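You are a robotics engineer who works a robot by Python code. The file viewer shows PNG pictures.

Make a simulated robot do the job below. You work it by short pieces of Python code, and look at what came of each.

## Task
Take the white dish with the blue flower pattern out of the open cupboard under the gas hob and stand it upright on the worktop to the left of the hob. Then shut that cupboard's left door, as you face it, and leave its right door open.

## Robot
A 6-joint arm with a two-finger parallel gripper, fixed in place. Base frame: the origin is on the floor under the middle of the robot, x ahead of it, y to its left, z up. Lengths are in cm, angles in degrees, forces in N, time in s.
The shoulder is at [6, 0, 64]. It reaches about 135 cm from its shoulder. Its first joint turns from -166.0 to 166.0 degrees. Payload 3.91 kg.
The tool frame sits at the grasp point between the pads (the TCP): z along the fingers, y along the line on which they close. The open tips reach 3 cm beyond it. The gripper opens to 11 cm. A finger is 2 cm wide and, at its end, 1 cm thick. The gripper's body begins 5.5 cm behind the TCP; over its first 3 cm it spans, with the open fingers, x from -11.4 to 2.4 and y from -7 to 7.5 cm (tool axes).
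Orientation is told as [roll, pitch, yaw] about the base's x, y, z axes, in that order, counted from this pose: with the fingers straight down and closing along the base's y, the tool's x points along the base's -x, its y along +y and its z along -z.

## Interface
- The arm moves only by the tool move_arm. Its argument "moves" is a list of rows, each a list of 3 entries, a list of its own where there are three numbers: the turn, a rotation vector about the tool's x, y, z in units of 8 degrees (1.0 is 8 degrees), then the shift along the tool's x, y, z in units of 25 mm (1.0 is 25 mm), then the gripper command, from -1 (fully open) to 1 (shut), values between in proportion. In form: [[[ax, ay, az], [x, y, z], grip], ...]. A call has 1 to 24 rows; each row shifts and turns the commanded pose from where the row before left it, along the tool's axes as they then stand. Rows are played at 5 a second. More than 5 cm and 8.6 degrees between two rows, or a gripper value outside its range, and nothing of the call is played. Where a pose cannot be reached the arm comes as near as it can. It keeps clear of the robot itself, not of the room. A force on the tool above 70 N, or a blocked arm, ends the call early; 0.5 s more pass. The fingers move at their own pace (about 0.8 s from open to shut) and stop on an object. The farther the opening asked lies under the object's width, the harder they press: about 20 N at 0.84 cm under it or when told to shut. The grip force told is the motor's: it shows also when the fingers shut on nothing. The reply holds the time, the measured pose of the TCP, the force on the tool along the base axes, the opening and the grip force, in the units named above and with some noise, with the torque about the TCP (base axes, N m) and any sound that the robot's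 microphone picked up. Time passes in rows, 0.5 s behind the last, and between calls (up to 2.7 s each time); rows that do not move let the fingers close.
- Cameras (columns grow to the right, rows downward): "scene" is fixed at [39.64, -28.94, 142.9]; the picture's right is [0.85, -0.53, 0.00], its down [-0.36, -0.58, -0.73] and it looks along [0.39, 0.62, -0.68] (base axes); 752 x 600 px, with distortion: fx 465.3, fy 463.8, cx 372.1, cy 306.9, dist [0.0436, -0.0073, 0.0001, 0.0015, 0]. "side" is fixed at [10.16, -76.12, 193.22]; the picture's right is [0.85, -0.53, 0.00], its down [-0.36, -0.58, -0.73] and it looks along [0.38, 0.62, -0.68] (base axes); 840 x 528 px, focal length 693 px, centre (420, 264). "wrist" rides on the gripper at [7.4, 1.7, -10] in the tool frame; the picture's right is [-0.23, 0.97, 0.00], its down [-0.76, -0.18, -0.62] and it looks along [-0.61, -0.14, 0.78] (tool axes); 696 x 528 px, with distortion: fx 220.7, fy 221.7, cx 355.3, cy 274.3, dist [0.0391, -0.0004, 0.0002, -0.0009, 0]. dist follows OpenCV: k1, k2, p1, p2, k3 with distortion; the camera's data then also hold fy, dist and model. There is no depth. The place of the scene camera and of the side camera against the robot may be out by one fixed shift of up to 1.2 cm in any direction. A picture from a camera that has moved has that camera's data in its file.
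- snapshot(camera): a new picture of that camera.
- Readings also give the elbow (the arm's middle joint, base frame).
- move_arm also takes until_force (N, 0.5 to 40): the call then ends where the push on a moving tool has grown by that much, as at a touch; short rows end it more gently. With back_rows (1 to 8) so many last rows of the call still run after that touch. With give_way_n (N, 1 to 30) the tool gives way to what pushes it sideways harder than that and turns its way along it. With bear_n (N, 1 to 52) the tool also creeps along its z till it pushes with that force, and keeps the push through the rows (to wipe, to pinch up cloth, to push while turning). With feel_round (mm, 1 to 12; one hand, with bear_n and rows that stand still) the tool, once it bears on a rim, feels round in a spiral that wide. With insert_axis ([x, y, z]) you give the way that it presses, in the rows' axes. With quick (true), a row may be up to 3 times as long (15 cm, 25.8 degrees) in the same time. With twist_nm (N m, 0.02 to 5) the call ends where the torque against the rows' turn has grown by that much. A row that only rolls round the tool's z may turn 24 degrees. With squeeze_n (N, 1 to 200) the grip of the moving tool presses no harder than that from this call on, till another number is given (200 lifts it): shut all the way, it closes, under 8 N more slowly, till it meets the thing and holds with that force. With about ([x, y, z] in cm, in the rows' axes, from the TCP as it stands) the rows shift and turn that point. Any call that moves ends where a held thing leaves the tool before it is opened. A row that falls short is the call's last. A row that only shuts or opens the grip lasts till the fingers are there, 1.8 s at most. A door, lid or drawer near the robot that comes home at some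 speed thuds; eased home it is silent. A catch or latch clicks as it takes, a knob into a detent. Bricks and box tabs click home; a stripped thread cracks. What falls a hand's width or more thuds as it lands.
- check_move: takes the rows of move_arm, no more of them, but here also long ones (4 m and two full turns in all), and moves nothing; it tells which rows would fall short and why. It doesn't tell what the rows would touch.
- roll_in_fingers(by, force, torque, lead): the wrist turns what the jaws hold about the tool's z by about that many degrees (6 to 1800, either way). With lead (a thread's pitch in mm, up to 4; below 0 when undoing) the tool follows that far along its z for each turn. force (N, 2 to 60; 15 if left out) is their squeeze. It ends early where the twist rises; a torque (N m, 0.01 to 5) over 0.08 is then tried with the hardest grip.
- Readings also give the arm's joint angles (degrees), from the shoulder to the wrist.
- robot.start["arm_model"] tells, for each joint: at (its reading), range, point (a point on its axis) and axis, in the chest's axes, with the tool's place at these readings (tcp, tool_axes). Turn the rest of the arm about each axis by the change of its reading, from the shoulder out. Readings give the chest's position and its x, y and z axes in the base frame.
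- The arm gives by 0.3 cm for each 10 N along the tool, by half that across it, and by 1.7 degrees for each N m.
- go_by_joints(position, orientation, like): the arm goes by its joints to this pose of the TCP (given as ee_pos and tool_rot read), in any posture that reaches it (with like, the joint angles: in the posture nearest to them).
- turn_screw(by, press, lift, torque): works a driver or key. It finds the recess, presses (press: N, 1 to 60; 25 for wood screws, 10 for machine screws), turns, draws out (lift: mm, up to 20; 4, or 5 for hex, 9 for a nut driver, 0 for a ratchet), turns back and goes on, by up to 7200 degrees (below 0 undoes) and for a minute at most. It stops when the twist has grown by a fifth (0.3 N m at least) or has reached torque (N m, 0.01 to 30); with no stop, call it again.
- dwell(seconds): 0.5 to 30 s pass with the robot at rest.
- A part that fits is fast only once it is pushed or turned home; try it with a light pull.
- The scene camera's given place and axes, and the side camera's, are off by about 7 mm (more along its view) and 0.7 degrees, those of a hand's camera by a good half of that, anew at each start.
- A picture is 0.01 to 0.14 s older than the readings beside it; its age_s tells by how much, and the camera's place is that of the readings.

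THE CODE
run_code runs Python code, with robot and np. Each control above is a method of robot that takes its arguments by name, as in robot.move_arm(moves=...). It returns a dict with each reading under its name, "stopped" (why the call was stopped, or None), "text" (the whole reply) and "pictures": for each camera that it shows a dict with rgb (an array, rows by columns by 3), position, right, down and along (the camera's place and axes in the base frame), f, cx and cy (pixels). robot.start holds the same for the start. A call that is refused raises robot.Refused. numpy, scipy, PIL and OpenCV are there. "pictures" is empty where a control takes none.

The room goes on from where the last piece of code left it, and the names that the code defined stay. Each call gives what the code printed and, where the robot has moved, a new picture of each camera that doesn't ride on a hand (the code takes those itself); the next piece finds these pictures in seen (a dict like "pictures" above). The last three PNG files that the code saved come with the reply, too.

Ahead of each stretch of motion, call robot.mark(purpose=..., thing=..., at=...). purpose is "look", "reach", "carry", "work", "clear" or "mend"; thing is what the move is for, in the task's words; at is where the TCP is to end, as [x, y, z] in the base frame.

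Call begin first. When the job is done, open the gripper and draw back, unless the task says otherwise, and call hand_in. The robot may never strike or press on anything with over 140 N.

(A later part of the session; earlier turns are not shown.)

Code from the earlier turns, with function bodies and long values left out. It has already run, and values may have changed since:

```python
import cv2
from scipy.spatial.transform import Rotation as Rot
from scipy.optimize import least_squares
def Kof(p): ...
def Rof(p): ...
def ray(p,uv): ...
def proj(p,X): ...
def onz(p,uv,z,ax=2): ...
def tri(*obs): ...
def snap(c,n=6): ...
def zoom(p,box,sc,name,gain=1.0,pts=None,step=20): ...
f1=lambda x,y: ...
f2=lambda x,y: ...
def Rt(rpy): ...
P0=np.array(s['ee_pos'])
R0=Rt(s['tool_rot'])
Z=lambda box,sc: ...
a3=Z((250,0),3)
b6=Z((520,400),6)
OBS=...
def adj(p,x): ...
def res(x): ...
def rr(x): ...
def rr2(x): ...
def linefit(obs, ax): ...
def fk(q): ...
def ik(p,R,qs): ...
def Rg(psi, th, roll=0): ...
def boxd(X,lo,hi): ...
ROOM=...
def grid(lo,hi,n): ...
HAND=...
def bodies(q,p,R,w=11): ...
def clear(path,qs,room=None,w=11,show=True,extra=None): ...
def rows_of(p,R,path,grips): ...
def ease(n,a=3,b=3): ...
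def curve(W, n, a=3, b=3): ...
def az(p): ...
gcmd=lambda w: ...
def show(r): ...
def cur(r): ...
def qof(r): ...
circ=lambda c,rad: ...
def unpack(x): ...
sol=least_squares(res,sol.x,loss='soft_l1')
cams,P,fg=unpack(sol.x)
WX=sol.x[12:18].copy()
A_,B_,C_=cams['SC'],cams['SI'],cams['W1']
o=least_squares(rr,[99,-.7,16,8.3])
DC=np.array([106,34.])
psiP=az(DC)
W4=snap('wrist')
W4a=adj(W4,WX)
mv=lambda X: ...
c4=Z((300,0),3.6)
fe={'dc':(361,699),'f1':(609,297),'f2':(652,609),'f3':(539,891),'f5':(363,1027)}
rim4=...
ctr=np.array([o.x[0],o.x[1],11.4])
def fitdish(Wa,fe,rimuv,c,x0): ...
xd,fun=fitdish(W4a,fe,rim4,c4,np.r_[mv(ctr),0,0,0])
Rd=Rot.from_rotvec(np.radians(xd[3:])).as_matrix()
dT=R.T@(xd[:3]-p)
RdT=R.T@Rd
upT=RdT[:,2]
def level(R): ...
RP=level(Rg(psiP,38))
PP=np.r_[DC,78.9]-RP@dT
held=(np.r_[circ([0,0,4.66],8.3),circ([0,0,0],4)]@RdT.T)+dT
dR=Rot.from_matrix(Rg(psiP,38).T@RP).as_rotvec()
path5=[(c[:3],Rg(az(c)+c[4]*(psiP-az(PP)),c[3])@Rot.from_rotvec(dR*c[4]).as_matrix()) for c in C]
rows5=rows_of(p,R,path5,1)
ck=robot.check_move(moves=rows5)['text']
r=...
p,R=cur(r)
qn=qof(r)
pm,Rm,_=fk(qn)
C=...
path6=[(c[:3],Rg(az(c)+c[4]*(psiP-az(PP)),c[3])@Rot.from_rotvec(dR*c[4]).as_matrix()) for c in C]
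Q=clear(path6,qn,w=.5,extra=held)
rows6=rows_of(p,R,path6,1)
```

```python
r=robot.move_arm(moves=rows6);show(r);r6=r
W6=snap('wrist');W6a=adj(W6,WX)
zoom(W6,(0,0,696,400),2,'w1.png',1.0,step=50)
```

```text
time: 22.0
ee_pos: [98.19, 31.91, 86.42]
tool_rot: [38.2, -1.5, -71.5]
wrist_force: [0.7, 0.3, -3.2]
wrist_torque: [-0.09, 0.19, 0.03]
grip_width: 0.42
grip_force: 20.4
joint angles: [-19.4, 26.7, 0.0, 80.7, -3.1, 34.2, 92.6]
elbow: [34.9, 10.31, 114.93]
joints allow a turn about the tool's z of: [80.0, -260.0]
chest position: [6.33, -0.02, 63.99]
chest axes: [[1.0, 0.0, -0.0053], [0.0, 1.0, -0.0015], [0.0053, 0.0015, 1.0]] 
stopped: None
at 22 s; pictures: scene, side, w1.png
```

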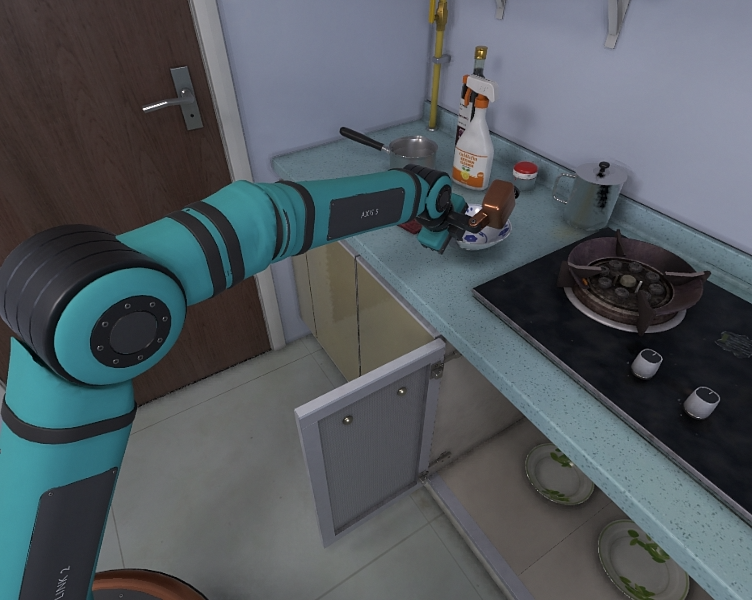

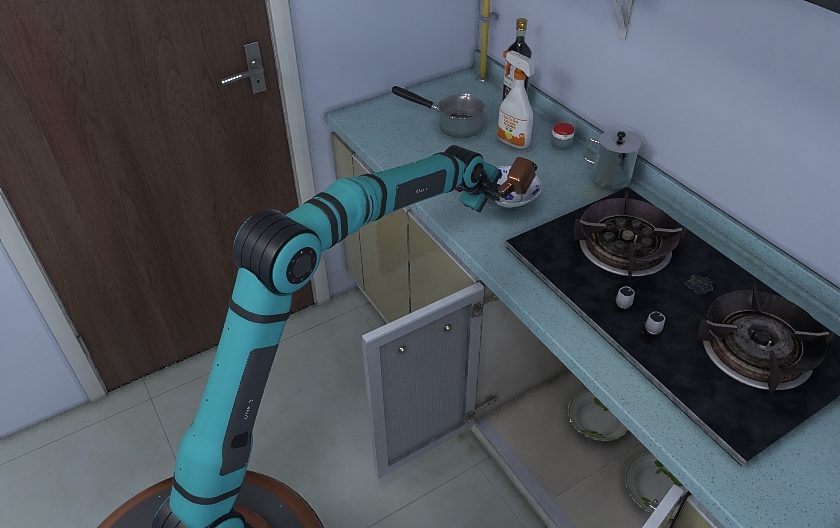

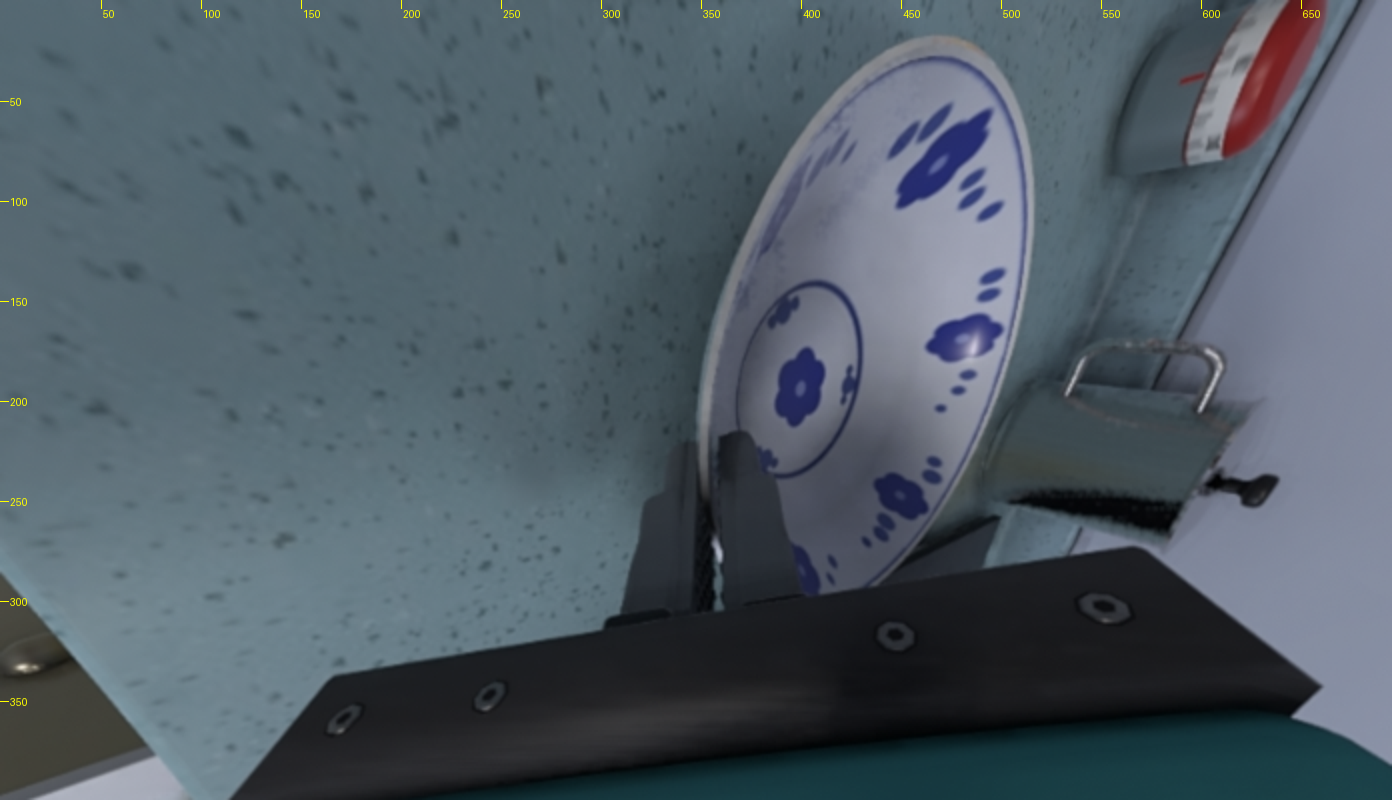

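```python
p,R=cur(r)
dz=np.cumsum([.4,.45,.4,.3]+[.18]*14)
path7=[(p-[0,0,d],R) for d in dz]
r=robot.move_arm(moves=rows_of(p,R,path7,1),until_force=2.5);show(r);r7=r
W7=snap('wrist');zoom(W7,(0,0,696,400),2,'w1.png',1.0,step=50)
```

```text
rows 18 max cm 0.45 max deg 0.00
time: 23.6
ee_pos: [98.47, 31.5, 84.96]
tool_rot: [38.3, -1.5, -71.5]
wrist_force: [0.3, 0.2, -2.5]
wrist_torque: [-0.06, 0.13, 0.02]
grip_width: 0.44
grip_force: 19.9
joint angles: [-19.2, 27.0, 0.0, 81.7, -2.9, 32.7, 92.2]
elbow: [35.29, 9.93, 114.38]
joints allow a turn about the tool's z of: [80.0, -260.0]
chest position: [6.32, -0.02, 64.0]
chest axes: [[1.0, 0.0, -0.0052], [0.0, 1.0, -0.0015], [0.0052, 0.0015, 1.0]]
stopped in row 6: the force on the tool changed by as much as was asked; the commanded pose now lies on the row's line, as far along as the tool got 
stopped: stopped in row 6: the force on the tool changed by as much as was asked; the commanded pose now lies on the row's line, as far along as the tool got
at 24 s; pictures: scene, side, w1.png
```

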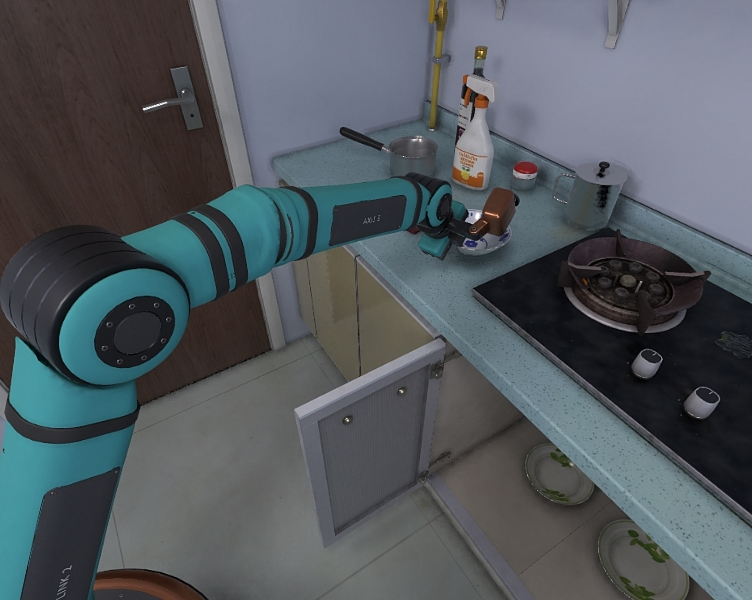

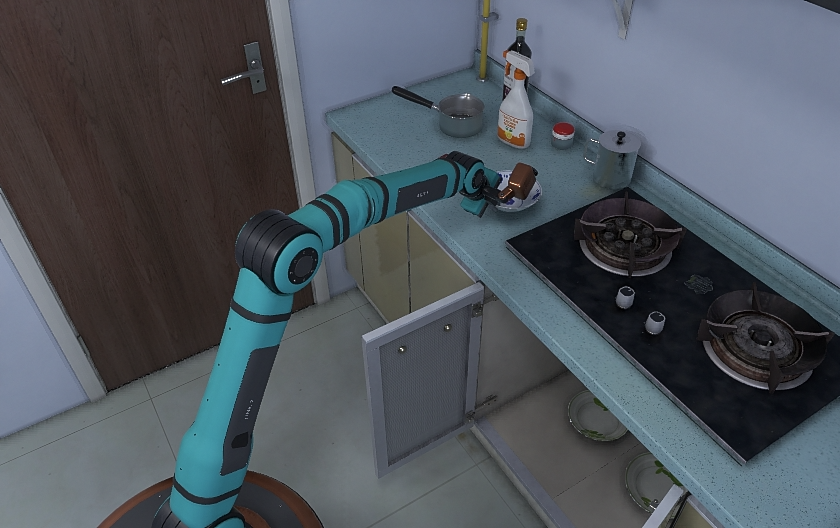

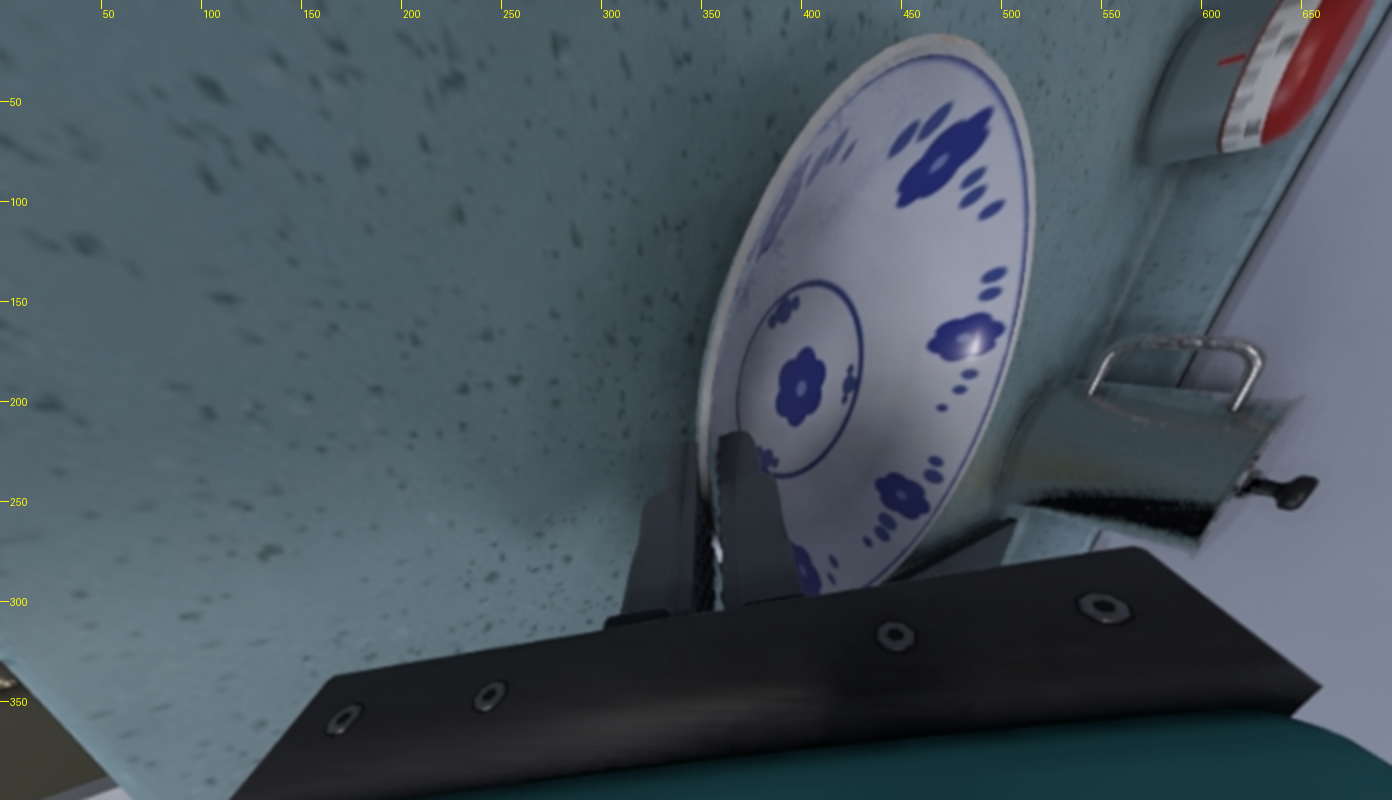

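```python
W7a=adj(W7,WX);c2=Z((0,0),2)
print('edge x,z',linefit([(A_,a3(520,915)),(A_,f1(1065,575)),(B_,b6(735,172)),(W7a,c2(22,645)),(W7a,c2(125,765)),(W6a,c2(75,640)),(W6a,c2(190,780))],1))
print('hobBL',tri((A_,OBS['hobBL']['SC']),(W7a,c2(1016,519)),(W6a,c2(999,516))),P['hobBL'])
# speckle stereo between the last two wrist views
g6=cv2.cvtColor(W6['rgb'],cv2.COLOR_RGB2GRAY);g7=cv2.cvtColor(W7['rgb'],cv2.COLOR_RGB2GRAY)
m=np.zeros_like(g6);m[20:290,60:290]=255
k6=cv2.goodFeaturesToTrack(g6,80,.02,7,mask=m)
k7=proj(W7a,onz(W6a,k6.reshape(-1,2),79.5)).astype(np.float32).reshape(-1,1,2)
k7,st,er=cv2.calcOpticalFlowPyrLK(g6,g7,k6,k7,winSize=(15,15),maxLevel=1,flags=cv2.OPTFLOW_USE_INITIAL_FLOW)
Xs=np.array([tri((W6a,u[0]),(W7a,v[0]))[0] for u,v,ok in zip(k6,k7,st) if ok]);print('speckle z',np.percentile(Xs[:,2],[25,50,75]),W6['position'],W7['position'])
d=robot.dwell(seconds=0.6);show(d)
```

```text
edge x,z [85.46 79.23]
hobBL (array([135.84,  20.9 ,  81.39]), [array([ 0.1, -0.4]), array([-0.5, -0.2]), array([-0.1,  0.3])]) [135.45  20.74  81.59]
speckle z [78.57 81.82 93.18] [91.23 37.56 95.13] [91.3  37.21 93.66]
time: 24.2
ee_pos: [98.48, 31.49, 84.97]
tool_rot: [38.3, -1.5, -71.5]
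wrist_force: [0.1, 0.1, -2.2]
mean force: [-0.11, 0.29, -1.96]
wrist_torque: [-0.06, 0.16, 0.02]
grip_width: 0.44
grip_force: 19.6
joint angles: [-19.2, 27.0, 0.0, 81.7, -3.0, 32.8, 92.3]
elbow: [35.29, 9.93, 114.38]
chest position: [6.32, -0.03, 64.0]
chest axes: [[1.0, 0.0, -0.0052], [0.0, 1.0, -0.0015], [0.0052, 0.0015, 1.0]] 
stopped: None
at 24 s; pictures: scene, side
```

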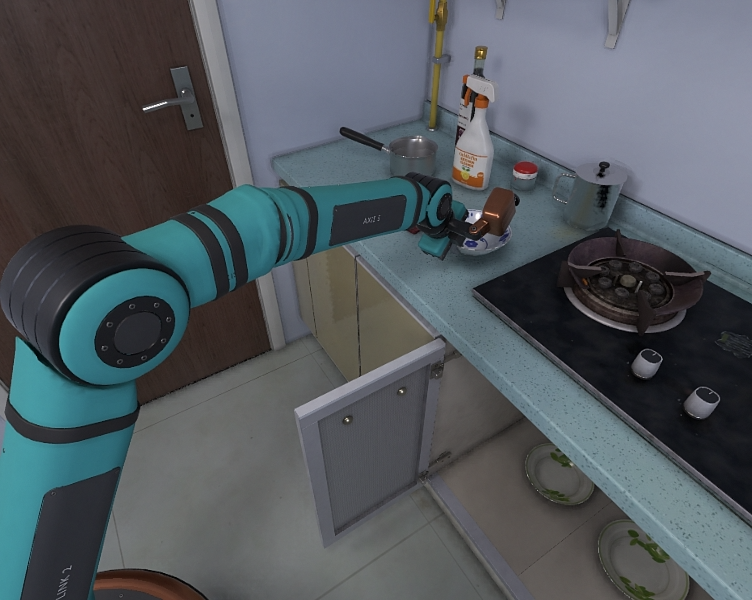

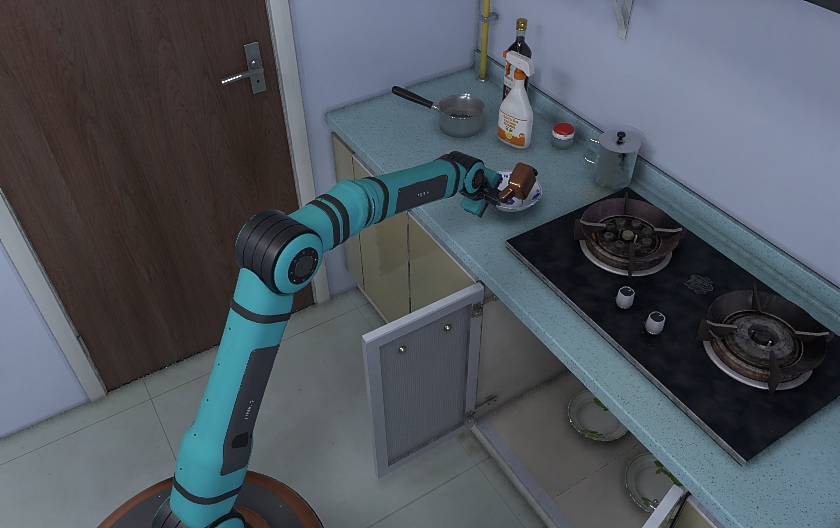

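```python
p,R=cur(d)
path8=[(p-[0,0,dd],R) for dd in (.1,.2,.2,.2)]
r=robot.move_arm(moves=rows_of(p,R,path8,1));show(r);r8=r
W8=snap('wrist');zoom(W8,(0,0,696,400),2,'w1.png',1.0,step=50)
```

```text
rows 4 max cm 0.10 max deg 0.00
time: 25.1
ee_pos: [98.37, 31.67, 85.04]
tool_rot: [38.6, -1.6, -71.7]
wrist_force: [1.6, 0.0, 0.3]
mean force: [0.9, -0.46, 0.04]
wrist_torque: [-0.11, -0.08, -0.06]
grip_width: 0.44
grip_force: 20.3
joint angles: [-19.3, 26.9, 0.0, 82.0, -3.6, 32.2, 92.8]
elbow: [35.0, 10.45, 114.88]
joints allow a turn about the tool's z of: [80.0, -260.0]
chest position: [6.31, -0.03, 64.0]
chest axes: [[1.0, -0.0001, -0.0051], [0.0001, 1.0, -0.0014], [0.0051, 0.0014, 1.0]] 
stopped: None
at 25 s; pictures: scene, side, w1.png
```

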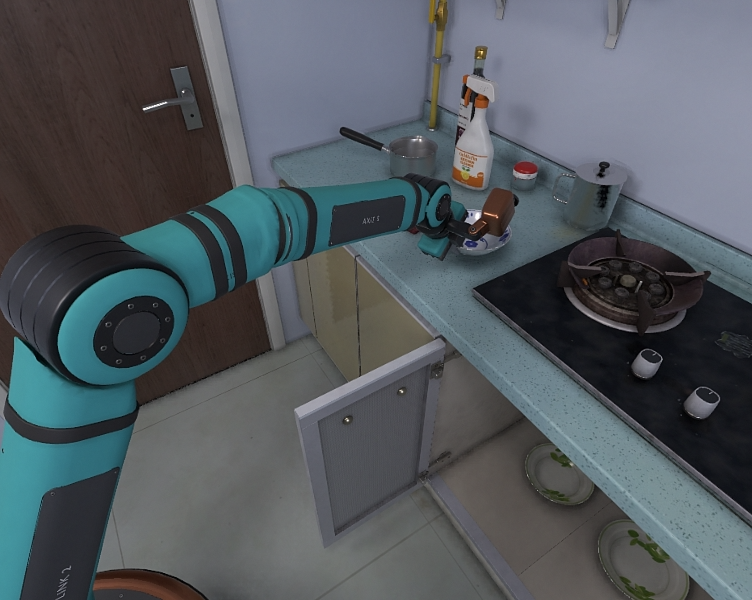

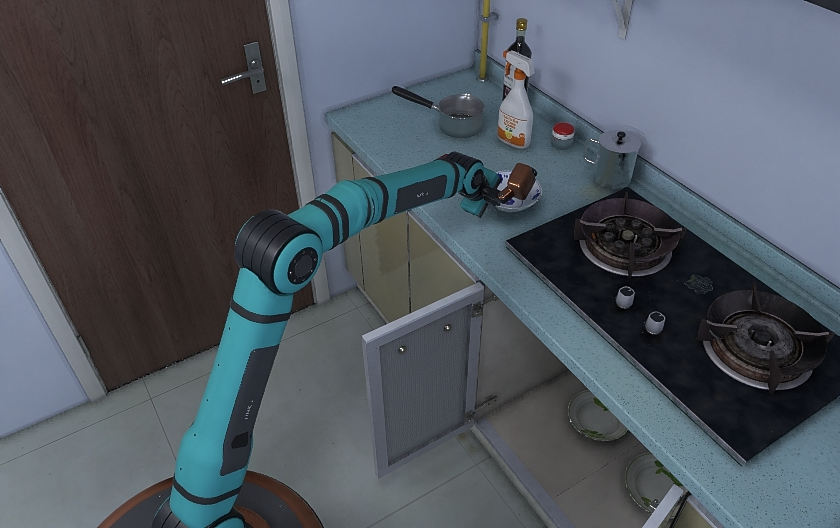

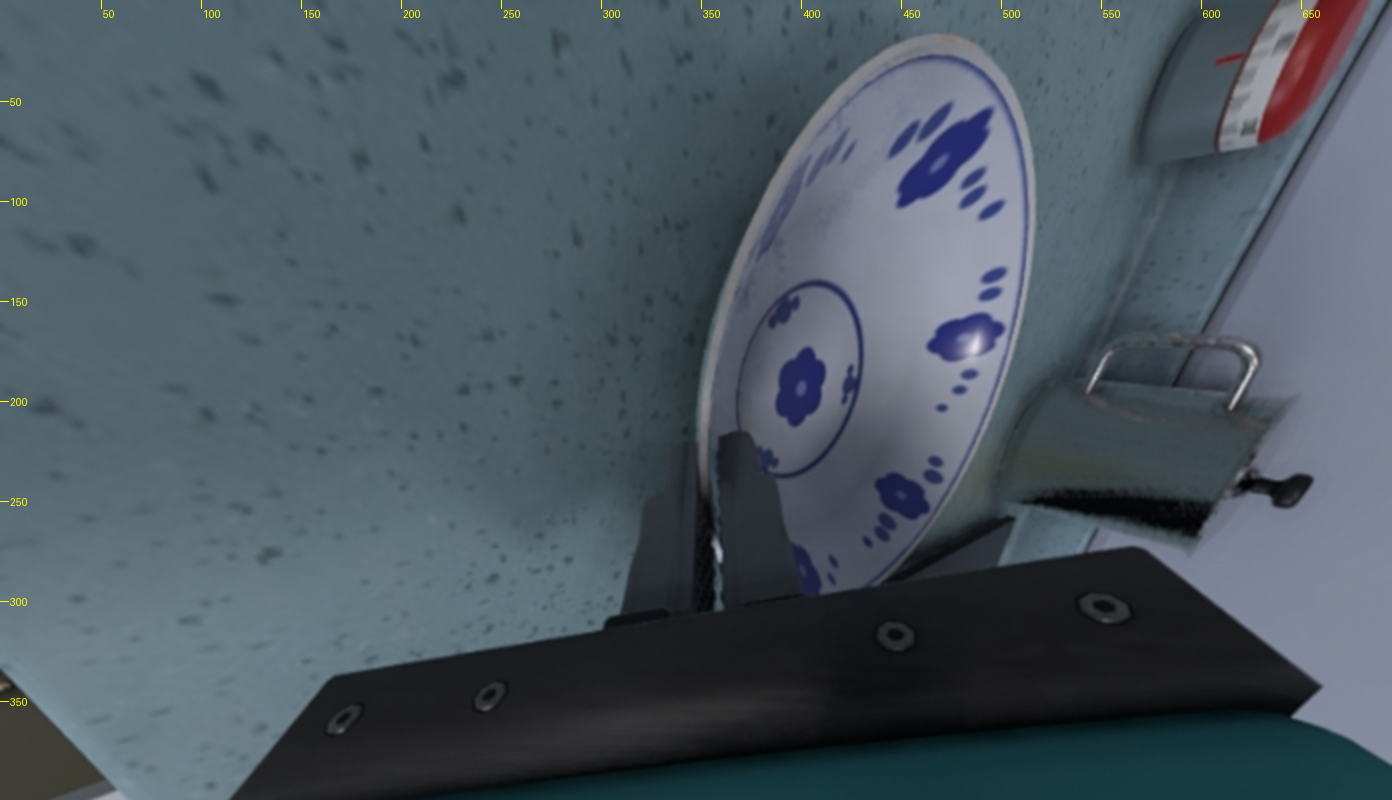

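```python
SC8=adj(snap('scene'),sol.x[:6]);SI8=adj(snap('side'),sol.x[6:12]);p,R=cur(r8)
G=grid([-18,-10,-22],[-2,12,0],[33,45,45]);keep=np.ones(len(G),bool)
for cam,(pp_,RR),bx in((A_,(P0,R0),(100,80,160,142)),(B_,(P0,R0),(228,88,268,135)),(SC8,(p,R),(470,170,530,240)),(SI8,(p,R),(495,155,545,205))):
    im=cam['rgb'].astype(int);m=np.zeros(im.shape[:2],np.uint8);sub=im[bx[1]:bx[3],bx[0]:bx[2]]
    mm=((sub[...,0]>sub[...,2]*1.65)&(sub[...,0]>sub[...,1]*1.35)&(sub[...,0]>60)).astype(np.uint8)
    mm=cv2.morphologyEx(mm,cv2.MORPH_OPEN,np.ones((2,2),np.uint8));ys,xs=np.nonzero(mm)
    hull=cv2.convexHull(np.c_[xs+bx[0],ys+bx[1]].astype(np.int32));cv2.fillConvexPoly(m,hull,1);m=cv2.dilate(m,np.ones((5,5),np.uint8))
    uv=proj(cam,pp_+G@RR.T).round().astype(int).clip([0,0],[m.shape[1]-1,m.shape[0]-1]);keep&=m[uv[:,1],uv[:,0]]>0;print(hull.reshape(-1,2).min(0),hull.reshape(-1,2).max(0),keep.sum())
K=G[keep];print(K.min(0),K.max(0),K.mean(0))
zoom(SC8,(380,150,540,280),6,'sc.png',1.4,pts=proj(SC8,p+HAND@R.T))
```

```text
[117  92] [154 137] 5052
[242 101] [262 127] 2914
[470 170] [529 230] 1048
[505 166] [530 195] 800
[-12.5  -0.5 -16.5] [-8.5  9.5 -9.5] [-10.15   4.05 -13.11]
at 25 s; pictures: sc.png
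```

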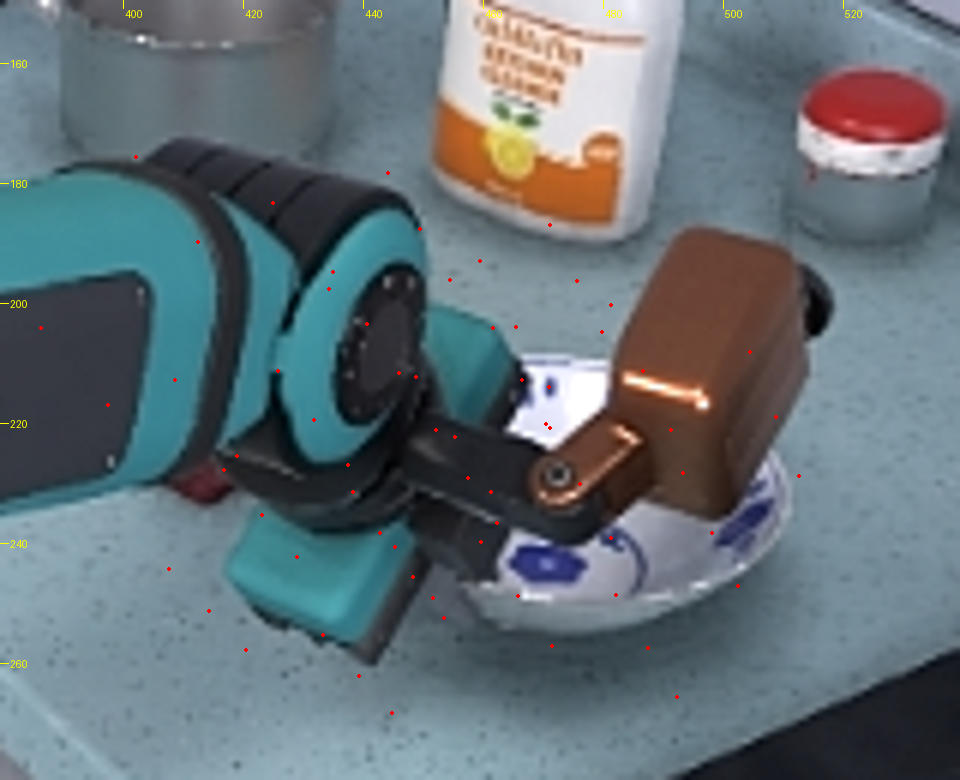

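```python
HAND=np.r_[grid([-3.5,-7,-13],[2.4,7.5,-5.5],[2,5,3]),grid([-12.5,0,-16.5],[-8,9,-8],[3,4,3]),grid([-11,-2,-15],[-3,2,-11],[3,2,2]),grid([5,-1.5,-14],[10.5,5,-8],[2,2,2])]
HG=np.array([86.85,20.25,0])
dv=lambda f:np.array([-np.sin(np.radians(f)),-np.cos(np.radians(f)),0]);nv=lambda f:np.array([-np.cos(np.radians(f)),np.sin(np.radians(f)),0])
def doorpose(f,rho=27.5,z=65,h0=-58,h1=-18,t0=58,t1=62,off=0):
    u=(90-f)/90;R=Rg(h0+(h1-h0)*u,t0+(t1-t0)*u)
    tips=grid([-.96,-1,3.1],[.96,1,3.1],[2,2,1])@R.T
    c=tips[np.argmin(tips@nv(f))]
    return HG+dv(f)*rho+[0,0,z]-R[:,2]*3.1+nv(f)*(off-(c-R[:,2]*3.1)@nv(f)),R
def doorclear(q,p,R,f):
    out={}
    for n,(X,rr_) in bodies(q,p,R,0).items():
        if n=='fing':continue
        L=np.c_[(X-HG)@dv(f),(X-HG)@nv(f),X[:,2]];out[n]=round(float(boxd(L,[0,-2.2,11.6],[33.3,0,72.1]).min()-rr_),1)
    return out
ROOM2={k:v for k,v in ROOM.items() if k!='doorL'};ROOM2['top']=([85.2,-120,74.5],[140,102,79.9]);ROOM2['dish']=([97.7,25.5,79],[114.5,42.3,84.8])
fs=np.arange(90,-1,-10)
for kw in (dict(),dict(z=58,h1=-20,t0=60,t1=62),dict(z=57,h0=-62,h1=-22,t0=55,t1=62)):
    pa=[doorpose(f,**kw) for f in fs]
    for seed in ([-35,10,125,-90,70,180],[-35,10,125,90,70,0]):
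        q,e=ik(*pa[0],np.array(seed,float));print(kw,q.round(0),e)
    Q=clear(pa,q,room=ROOM2,w=0,show=False);print(Q[[0,3,6,9]].round(0));print([min(doorclear(q,*a_,f).values()) for q,a_,f in zip(Q,pa,fs)])
```

```text
{} [-42.  17. 127. -63.  70. 232.] 0.0005003367540986671
{} [-42.  17. 127. 117. -70.  52.] 0.0013028622831075859
[((2.2, 9), ('hand', 'top')), ((3.1, 9), ('fing', 'rail')), ((5.4, 9), ('hand', 'rail')), ((5.8, 9), ('wrist', 'top')), ((6.6, 9), ('fing', 'top')), ((8.5, 9), ('wrist', 'rail'))]
[[-42.  17. 127. 117. -70.  52.]
 [-27.  10. 139.  92. -55.  53.]
 [ -9.  13. 136.  60. -40.  59.]
 [  1.  20. 124.  32. -30.  70.]]
[3.6, 4.1, 4.6, 5.0, 5.2, 5.5, 5.6, 5.5, 5.4, 5.2]
{'z': 58, 'h1': -20, 't0': 60, 't1': 62} [-42.  24. 129. -67.  68. 241.] 0.0006107086816666263
{'z': 58, 'h1': -20, 't0': 60, 't1': 62} [-42.  24. 129. 113. -68.  61.] 0.0013254057003909614
[((5.2, 9), ('hand', 'rail')), ((6.2, 9), ('hand', 'top')), ((9.1, 9), ('wrist', 'rail')), ((9.2, 9), ('fing', 'rail')), ((9.2, 9), ('wrist', 'top'))]
[[-42.  24. 129. 113. -68.  61.]
 [-27.  19. 140.  86. -57.  65.]
 [ -9.  20. 137.  54. -46.  69.]
 [  0.  27. 125.  31. -36.  74.]]
[2.2, 2.7, 3.1, 3.5, 3.9, 4.2, 4.4, 4.2, 4.0, 3.8]
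{'z': 57, 'h0': -62, 'h1': -22, 't0': 55, 't1': 62} [-41.  24. 127. -61.  65. 239.] 0.0005718265300913105
{'z': 57, 'h0': -62, 'h1': -22, 't0': 55, 't1': 62} [-41.  24. 127. 119. -65.  59.] 0.0012951576798090677
[((5.3, 9), ('hand', 'rail')), ((7.1, 9), ('hand', 'top')), ((9.3, 9), ('wrist', 'rail')), ((9.8, 9), ('wrist', 'top')), ((10.1, 9), ('fing', 'rail'))]
[[-41.  24. 127. 119. -65.  59.]
 [-27.  19. 139.  91. -55.  63.]
 [-10.  21. 137.  59. -46.  68.]
 [ -1.  28. 125.  34. -38.  73.]]
[1.7, 2.2, 2.7, 3.2, 3.6, 4.0, 4.0, 3.9, 3.8, 3.7]
at 25 s; pictures: none, as the robot has not moved
```

```python
KW=dict(rho=27.5,z=60,h0=-64,h1=-6,t0=62,t1=66)
pa=[doorpose(f,**KW) for f in fs]
qd,e=ik(*pa[0],np.array([-42,24,129,113,-68,61.]))
Q=clear(pa,qd,room=ROOM2,w=0,show=False);print(Q.round(0));print([min(doorclear(q,*a_,f).values()) for q,a_,f in zip(Q,pa,fs)])
preD=doorpose(90,off=4.5,**KW);qpre,e=ik(*preD,qd);print(preD[0],qpre)
p,R=cur(r8)
ROOM3=dict(ROOM2);ROOM3['doorL']=ROOM['doorL']
C=curve([[*p,0],[*(p-R[:,2]*3),0],[*(p-R[:,2]*6),0],[88,30.5,93.2,.4],[77,33,92,1]],9,2,2)
Rend=Rg(az([77,33])-12,38);dRv=Rot.from_matrix(R.T@Rend).as_rotvec()
path9=[(c[:3],R@Rot.from_rotvec(dRv*c[3]).as_matrix()) for c in C]
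Q=clear(path9,qof(r8),room=ROOM3,w=2.6);print([ (R.T@(a_[0]-p)).round(1) for a_ in path9[:4]])
for nm,qa in (('A',Q[-1]),):
    jl=[qa+(qpre-qa)*u for u in np.linspace(0,1,13)];best={}
    for k,q in enumerate(jl):
        pk,Rk,_=fk(q);ds={(n,m):boxd(X,*ROOM3[m]).min()-r_ for n,(X,r_) in bodies(q,pk,Rk,0).items() for m in ROOM3};kk=min(ds,key=ds.get)
        print(k,pk.round(1),Rk[:,2],kk,round(ds[kk],1))
```

```text
[((5.4, 9), ('hand', 'top')), ((6.5, 9), ('hand', 'rail')), ((7.9, 9), ('fing', 'rail')), ((9.1, 9), ('wrist', 'top')), ((9.6, 9), ('wrist', 'rail')), ((11.5, 9), ('fing', 'top'))]
[[-42.  24. 126. 118. -73.  60.]
 [-39.  21. 132. 108. -68.  61.]
 [-34.  19. 137.  97. -63.  63.]
 [-28.  17. 140.  85. -59.  65.]
 [-21.  17. 142.  71. -54.  67.]
 [-14.  17. 142.  56. -50.  70.]
 [ -7.  18. 140.  42. -47.  74.]
 [ -2.  20. 136.  28. -43.  78.]
 [  2.  22. 132.  14. -41.  83.]
 [  5.  25. 127.   2. -38.  89.]]
[3.0, 3.3, 3.6, 3.9, 4.2, 4.5, 4.8, 5.0, 5.1, 5.0]
[58.15 28.05 61.46] [-45.06  26.03 122.51 120.46 -75.52  59.39]
0 [97.64 31.46 85.97] [-19.  27.  82.  -4.  33.  93.] 0.0
1 [96.23 31.03 87.86] [-19.  25.  83.  -3.  34.  93.] 0.0
2 [93.91 30.47 90.54] [-20.  22.  84.  -4.  35.  93.] 0.0
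3 [90.83 30.32 92.37] [-20.  19.  87.  -5.  36.  96.] 0.0
4 [87.37 30.57 93.3 ] [-22.  16.  90.  -7.  36. 100.] 0.0
5 [83.83 31.19 93.37] [-23.  13.  94. -10.  36. 104.] 0.0
6 [80.37 32.05 92.82] [-25.  10.  98. -12.  35. 109.] 0.0
7 [78.12 32.68 92.29] [-27.   9. 100. -15.  34. 113.] 0.0
8 [77. 33. 92.] [-27.   8. 101. -16.  34. 114.] 0.0
[((-0.1, 0), ('fing', 'dish')), ((2.1, 0), ('fing', 'top')), ((5.9, 0), ('hand', 'dish')), ((5.9, 0), ('hand', 'top')), ((6.3, 0), ('wrist', 'dish')), ((6.8, 0), ('hand', 'burn')), ((7.0, 0), ('fing', 'cabL')), ((7.5, 0), ('hand', 'hob')), ((9.2, 0), ('wrist', 'top')), ((9.5, 1), ('fing', 'hob')), ((10.3, 0), ('wrist', 'hob')), ((10.8, 0), ('hand', 'cabL'))]
[array([ 0. , -0. , -1.2]), array([-0. ,  0. , -3.6]), array([ 0.1, -0.2, -7.2]), array([  0.9,  -1.3, -10.5])]
0 [77. 33. 92.] [ 0.6   0.14 -0.79] ('fing', 'top') 11.5
1 [76.8 38.  89.6] [ 0.6   0.29 -0.74] ('fing', 'top') 9.8
2 [76.8 42.  87.8] [ 0.63  0.4  -0.67] ('fing', 'top') 8.4
3 [77.1 44.7 86.2] [ 0.67  0.46 -0.58] ('fing', 'top') 7.1
4 [77.5 46.2 84.5] [ 0.73  0.45 -0.51] ('fing', 'top') 5.7
5 [77.8 46.4 82.4] [ 0.8   0.39 -0.45] ('fing', 'top') 4.4
6 [77.9 45.4 79.8] [ 0.86  0.28 -0.42] ('fing', 'top') 4.1
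7 [77.3 43.4 76.8] [ 0.9   0.13 -0.42] ('fing', 'top') 4.5
8 [75.7 40.7 73.3] [ 0.9  -0.05 -0.44] ('fing', 'top') 6.1
9 [73.1 37.4 69.7] [ 0.84 -0.25 -0.47] ('hand', 'doorL') 5.0
10 [69.2 34.  66.4] [ 0.74 -0.46 -0.5 ] ('hand', 'doorL') 3.9
11 [64.1 30.8 63.5] [ 0.58 -0.64 -0.5 ] ('hand', 'doorL') 4.8
12 [58.2 28.1 61.5] [ 0.39 -0.79 -0.47] ('fing', 'doorL') 4.5
at 25 s; pictures: none, as the robot has not moved
```

```python
E=np.array([68,35,88.])
C=curve([[*p,0],[*(p-R[:,2]*3),0],[*(p-R[:,2]*6),0],[88,30.3,92.6,.3],[78,32,92,.65],[*E,1]],12,2,2)
Rend=Rg(az(E),38);dRv=Rot.from_matrix(R.T@Rend).as_rotvec()
path9=[(c[:3],R@Rot.from_rotvec(dRv*c[3]).as_matrix()) for c in C]
Q=clear(path9,qof(r8),room=ROOM3,w=2.6);print([ (R.T@(a_[0]-p)).round(1) for a_ in path9[:4]])
def jcheck(qa,qb,room):
    pa_,pb_=fk(qa)[0],fk(qb)[0];out=[]
    for u in np.linspace(0,1,13):
        q=qa+(qb-qa)*u;pk,Rk,_=fk(q);ds={(n,m):boxd(X,*room[m]).min()-r_ for n,(X,r_) in bodies(q,pk,Rk,0).items() for m in room};kk=min(ds,key=ds.get)
        out.append(ds[kk]);print(pk.round(1),kk,round(ds[kk],1),'off line',round(np.linalg.norm(pk-pa_-(pb_-pa_)*u),1))
    return min(out)
mn=jcheck(Q[-1],qpre,ROOM3)
if mn>3.5:
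    robot.mark(purpose='clear',thing='white dish with the blue flower pattern',at=[float(v) for v in E])
    g=[gcmd(2.6)]*4+list(np.linspace(gcmd(2.6),1,7)[1:])+[1,1]
    rows9=[[[0,0,0],[0,0,0],gcmd(2.6)]]+rows_of(p,R,path9,g)
    r=robot.move_arm(moves=rows9);show(r);r9=r
    W9=snap('wrist');zoom(W9,(0,0,696,400),2,'w1.png',1.0,step=50)
```

```text
0 [97.66 31.47 85.94] [-19.  27.  82.  -4.  33.  93.] 0.0
1 [96.29 31.05 87.78] [-19.  25.  83.  -3.  34.  93.] 0.0
2 [94.04 30.48 90.37] [-20.  22.  84.  -3.  35.  93.] 0.0
3 [90.94 30.24 91.93] [-20.  19.  87.  -2.  35.  90.] 0.0
4 [87.53 30.33 92.66] [-20.  16.  91.   0.  35.  88.] 0.0
5 [84.07 30.73 92.85] [-21.  13.  95.   1.  34.  87.] 0.0
6 [80.65 31.37 92.55] [-23.  10.  98.   1.  33.  87.] 0.0
7 [77.33 32.17 91.82] [-24.   8. 102.   1.  32.  87.] 0.0
8 [74.14 33.07 90.73] [-26.   6. 106.   1.  30.  88.] 0.0
9 [71.04 34.02 89.42] [-28.   4. 109.   1.  29.  89.] 0.0
10 [69.01 34.67 88.48] [-29.   3. 112.   0.  28.  90.] 0.0
11 [68. 35. 88.] [-29.   2. 113.  -0.  27.  90.] 0.0
[((-0.2, 0), ('fing', 'dish')), ((2.0, 0), ('fing', 'top')), ((5.8, 0), ('hand', 'dish')), ((5.9, 0), ('hand', 'top')), ((6.3, 0), ('wrist', 'dish')), ((6.7, 0), ('hand', 'burn')), ((6.9, 0), ('fing', 'cabL')), ((7.5, 0), ('hand', 'hob')), ((9.1, 0), ('wrist', 'top')), ((9.5, 1), ('fing', 'hob')), ((10.3, 0), ('wrist', 'hob')), ((10.8, 0), ('hand', 'cabL'))]
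[array([ 0. , -0. , -1.2]), array([-0. ,  0. , -3.5]), array([ 0.1, -0.2, -7. ]), array([  0.8,  -1.5, -10.1])]
[68. 35. 88.] ('fing', 'top') 15.6 off line 0.0
[68.9 38.7 86.7] ('fing', 'top') 14.3 off line 4.7
[70.  41.5 85.5] ('fing', 'top') 12.9 off line 8.6
[71.2 43.2 84.2] ('fing', 'top') 11.3 off line 11.7
[72.3 43.8 82.6] ('fing', 'top') 9.7 off line 13.9
[73.3 43.5 80.6] ('fing', 'top') 8.6 off line 15.2
[73.8 42.3 78.1] ('fing', 'top') 8.2 off line 15.6
[73.5 40.4 75.2] ('hand', 'doorL') 8.1 off line 15.0
[72.4 38.  72.1] ('hand', 'doorL') 6.0 off line 13.5
[70.3 35.4 68.9] ('hand', 'doorL') 4.4 off line 11.2
[67.1 32.6 65.9] ('hand', 'doorL') 3.4 off line 8.1
[63.  30.1 63.4] ('hand', 'doorL') 5.1 off line 4.3
[58.2 28.1 61.5] ('fing', 'doorL') 4.5 off line 0.0
at 25 s; pictures: none, as the robot has not moved
```

```python
preD=doorpose(90,off=6.5,**KW);qpre,e=ik(*preD,qd)
E=np.array([67,38,87.])
C=curve([[*p,0],[*(p-R[:,2]*3),0],[*(p-R[:,2]*6),0],[88,30.5,92.6,.3],[77.5,33.3,91.8,.65],[*E,1]],12,2,2)
Rend=Rg(az(E),38);dRv=Rot.from_matrix(R.T@Rend).as_rotvec()
path9=[(c[:3],R@Rot.from_rotvec(dRv*c[3]).as_matrix()) for c in C]
Q=clear(path9,qof(r8),room=ROOM3,w=2.6,show=False);print([ (R.T@(a_[0]-p)).round(1) for a_ in path9[:4]])
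mn=jcheck(Q[-1],qpre,ROOM3)
if mn>3.5:
    robot.mark(purpose='clear',thing='white dish with the blue flower pattern',at=[float(v) for v in E])
    g=[gcmd(2.6)]*4+list(np.linspace(gcmd(2.6),1,7)[1:])+[1,1]
    rows9=[[[0,0,0],[0,0,0],gcmd(2.6)]]+rows_of(p,R,path9,g)
    r=robot.move_arm(moves=rows9);show(r);r9=r
    W9=snap('wrist');zoom(W9,(0,0,696,400),2,'w1.png',1.0,step=50)
```

```text
[((-0.1, 0), ('fing', 'dish')), ((2.1, 0), ('fing', 'top')), ((5.9, 0), ('hand', 'dish')), ((6.0, 0), ('hand', 'top')), ((6.3, 0), ('wrist', 'dish')), ((6.8, 0), ('hand', 'burn')), ((7.0, 0), ('fing', 'cabL')), ((7.5, 0), ('hand', 'hob')), ((9.2, 0), ('wrist', 'top')), ((9.5, 1), ('fing', 'hob')), ((10.3, 0), ('wrist', 'hob')), ((10.9, 0), ('hand', 'cabL'))]
[array([ 0. , -0. , -1.2]), array([-0. ,  0. , -3.7]), array([ 0.1, -0.3, -7.4]), array([  1. ,  -1.8, -10.6])]
[67. 38. 87.] ('fing', 'top') 16.2 off line 0.0
[67.8 41.6 85.8] ('fing', 'top') 15.0 off line 4.7
[68.9 44.3 84.8] ('fing', 'top') 13.6 off line 8.6
[70.2 45.9 83.6] ('fing', 'top') 12.1 off line 11.7
[71.5 46.5 82.1] ('fing', 'top') 10.5 off line 13.9
[72.6 46.1 80.2] ('fing', 'top') 9.3 off line 15.2
[73.2 44.8 77.8] ('fing', 'top') 8.8 off line 15.5
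[73.1 42.8 75.1] ('fing', 'top') 8.7 off line 14.9
[72.1 40.3 72. ] ('hand', 'doorL') 7.7 off line 13.5
[70.  37.5 68.9] ('hand', 'doorL') 6.0 off line 11.1
[67.  34.7 65.9] ('hand', 'doorL') 5.3 off line 8.1
[62.9 32.1 63.4] ('hand', 'doorL') 6.6 off line 4.3
[58.2 30.1 61.5] ('fing', 'doorL') 6.5 off line 0.0
rows 12 max cm 3.70 max deg 2.32
time: 28.5
ee_pos: [66.8, 37.78, 87.07]
tool_rot: [37.7, 0.2, -57.8]
wrist_force: [0.2, 0.1, 0.3]
wrist_torque: [-0.01, 0.01, 0.03]
grip_width: 0.04
grip_force: 15.5
joint angles: [-31.8, 2.7, 0.0, 112.9, 0.9, 26.6, 89.0]
elbow: [12.33, 3.94, 122.98]
joints allow a turn about the tool's z of: [80.0, -260.0]
chest position: [6.18, 0.1, 63.94]
chest axes: [[1.0, 0.0, -0.0029], [0.0, 1.0, -0.0012], [0.0029, 0.0012, 1.0]] 
stopped: None
at 28 s; pictures: scene, side, w1.png
```

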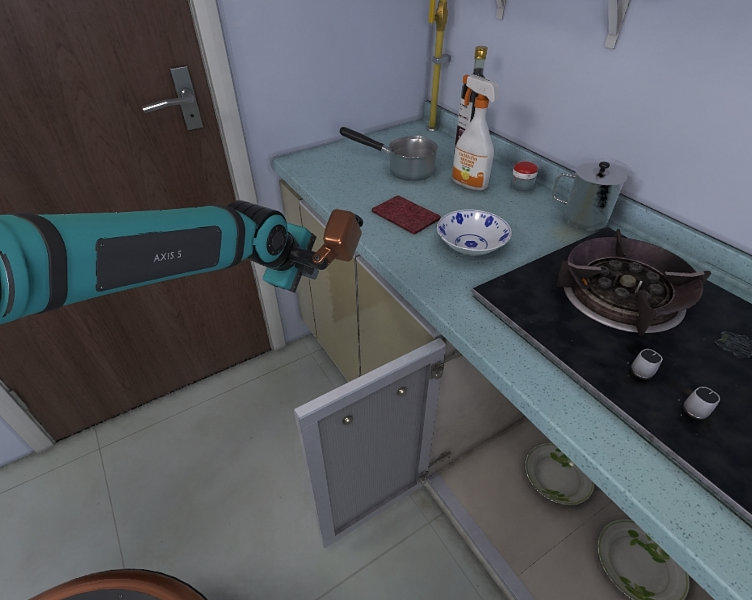

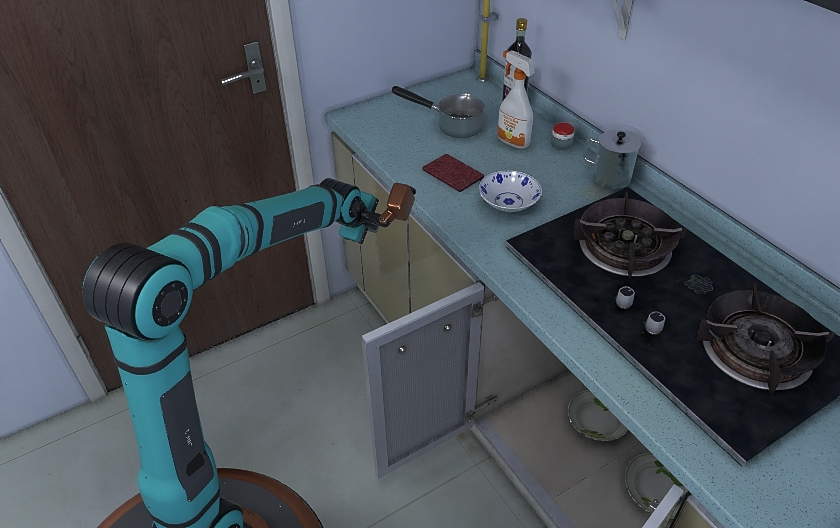

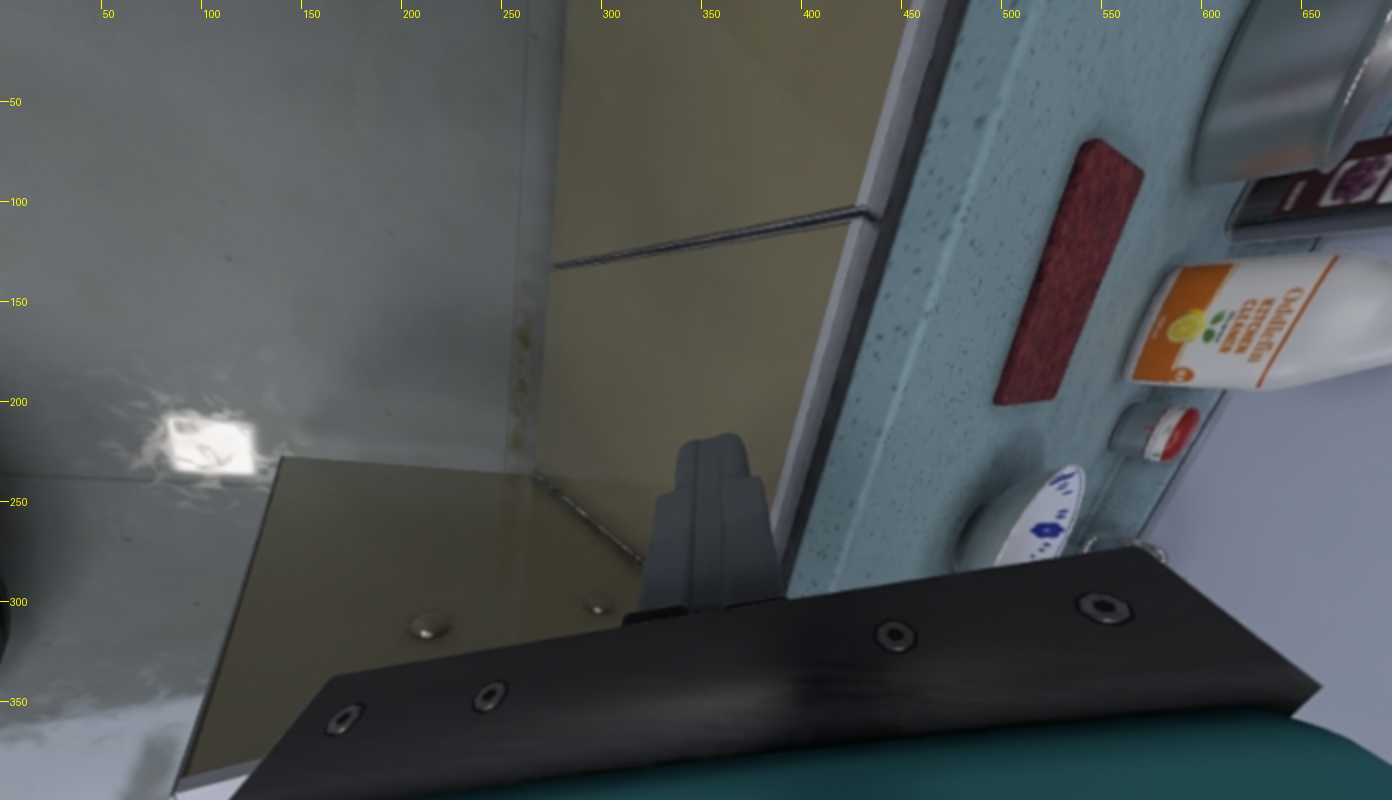

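```python
rpy=lambda R:[float(v) for v in Rot.from_matrix(R@np.diag([-1.,1,-1])).as_euler('xyz',degrees=True)]
W9a=adj(W9,WX)
print('door check',onz(W9a,c2(283,457),11.64),onz(W9a,c2(172,797),72.0),'seam',tri((W9a,c2(855,212)),(A_,OBS['seamtop']['SC'])))
like=[float(v) for v in np.insert(qpre,2,0)];print(like,rpy(preD[1]))
robot.mark(purpose='reach',thing="cupboard's left door",at=[float(v) for v in doorpose(90,**KW)[0]])
r=robot.go_by_joints(position=[float(v) for v in preD[0]],orientation=rpy(preD[1]),like=like);show(r);r10=r
W10=snap('wrist');W10a=adj(W10,WX)
dp=np.array([HG+dv(90)*a_+[0,0,z_] for a_ in(0,27.5,33.2) for z_ in (11.64,60,72)])
zoom(W10,(0,0,696,400),2,'w1.png',1.3,step=50,pts=proj(W10a,dp))
```

```text
door check [54.12 20.15 11.64] [53.82 20.14 72.  ] seam (array([87.34, 54.57, 71.14]), [array([ 2.1, -0.7]), array([-0.2,  1. ])])
[-46.321239903156176, 26.925475132528458, 0.0, 120.78497653737332, 121.61991775010725, -76.51603011423202, 59.00726164806968] [62.0, 0.0, -154.0]
time: 32.6
ee_pos: [58.16, 29.97, 61.51]
tool_rot: [62.2, 0.0, -154.1]
wrist_force: [-0.1, -1.5, 0.1]
wrist_torque: [0.0, 0.0, -0.01]
grip_width: 0.04
grip_force: 15.3
joint angles: [-46.4, 26.4, 0.0, 121.1, 121.6, -76.8, 59.1]
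elbow: [27.06, 22.05, 115.13]
chest position: [6.15, 0.23, 63.93]
chest axes: [[1.0, 0.0, -0.0035], [0.0, 1.0, -0.0025], [0.0035, 0.0025, 1.0]] 
stopped: None
at 33 s; pictures: scene, side, w1.png
```

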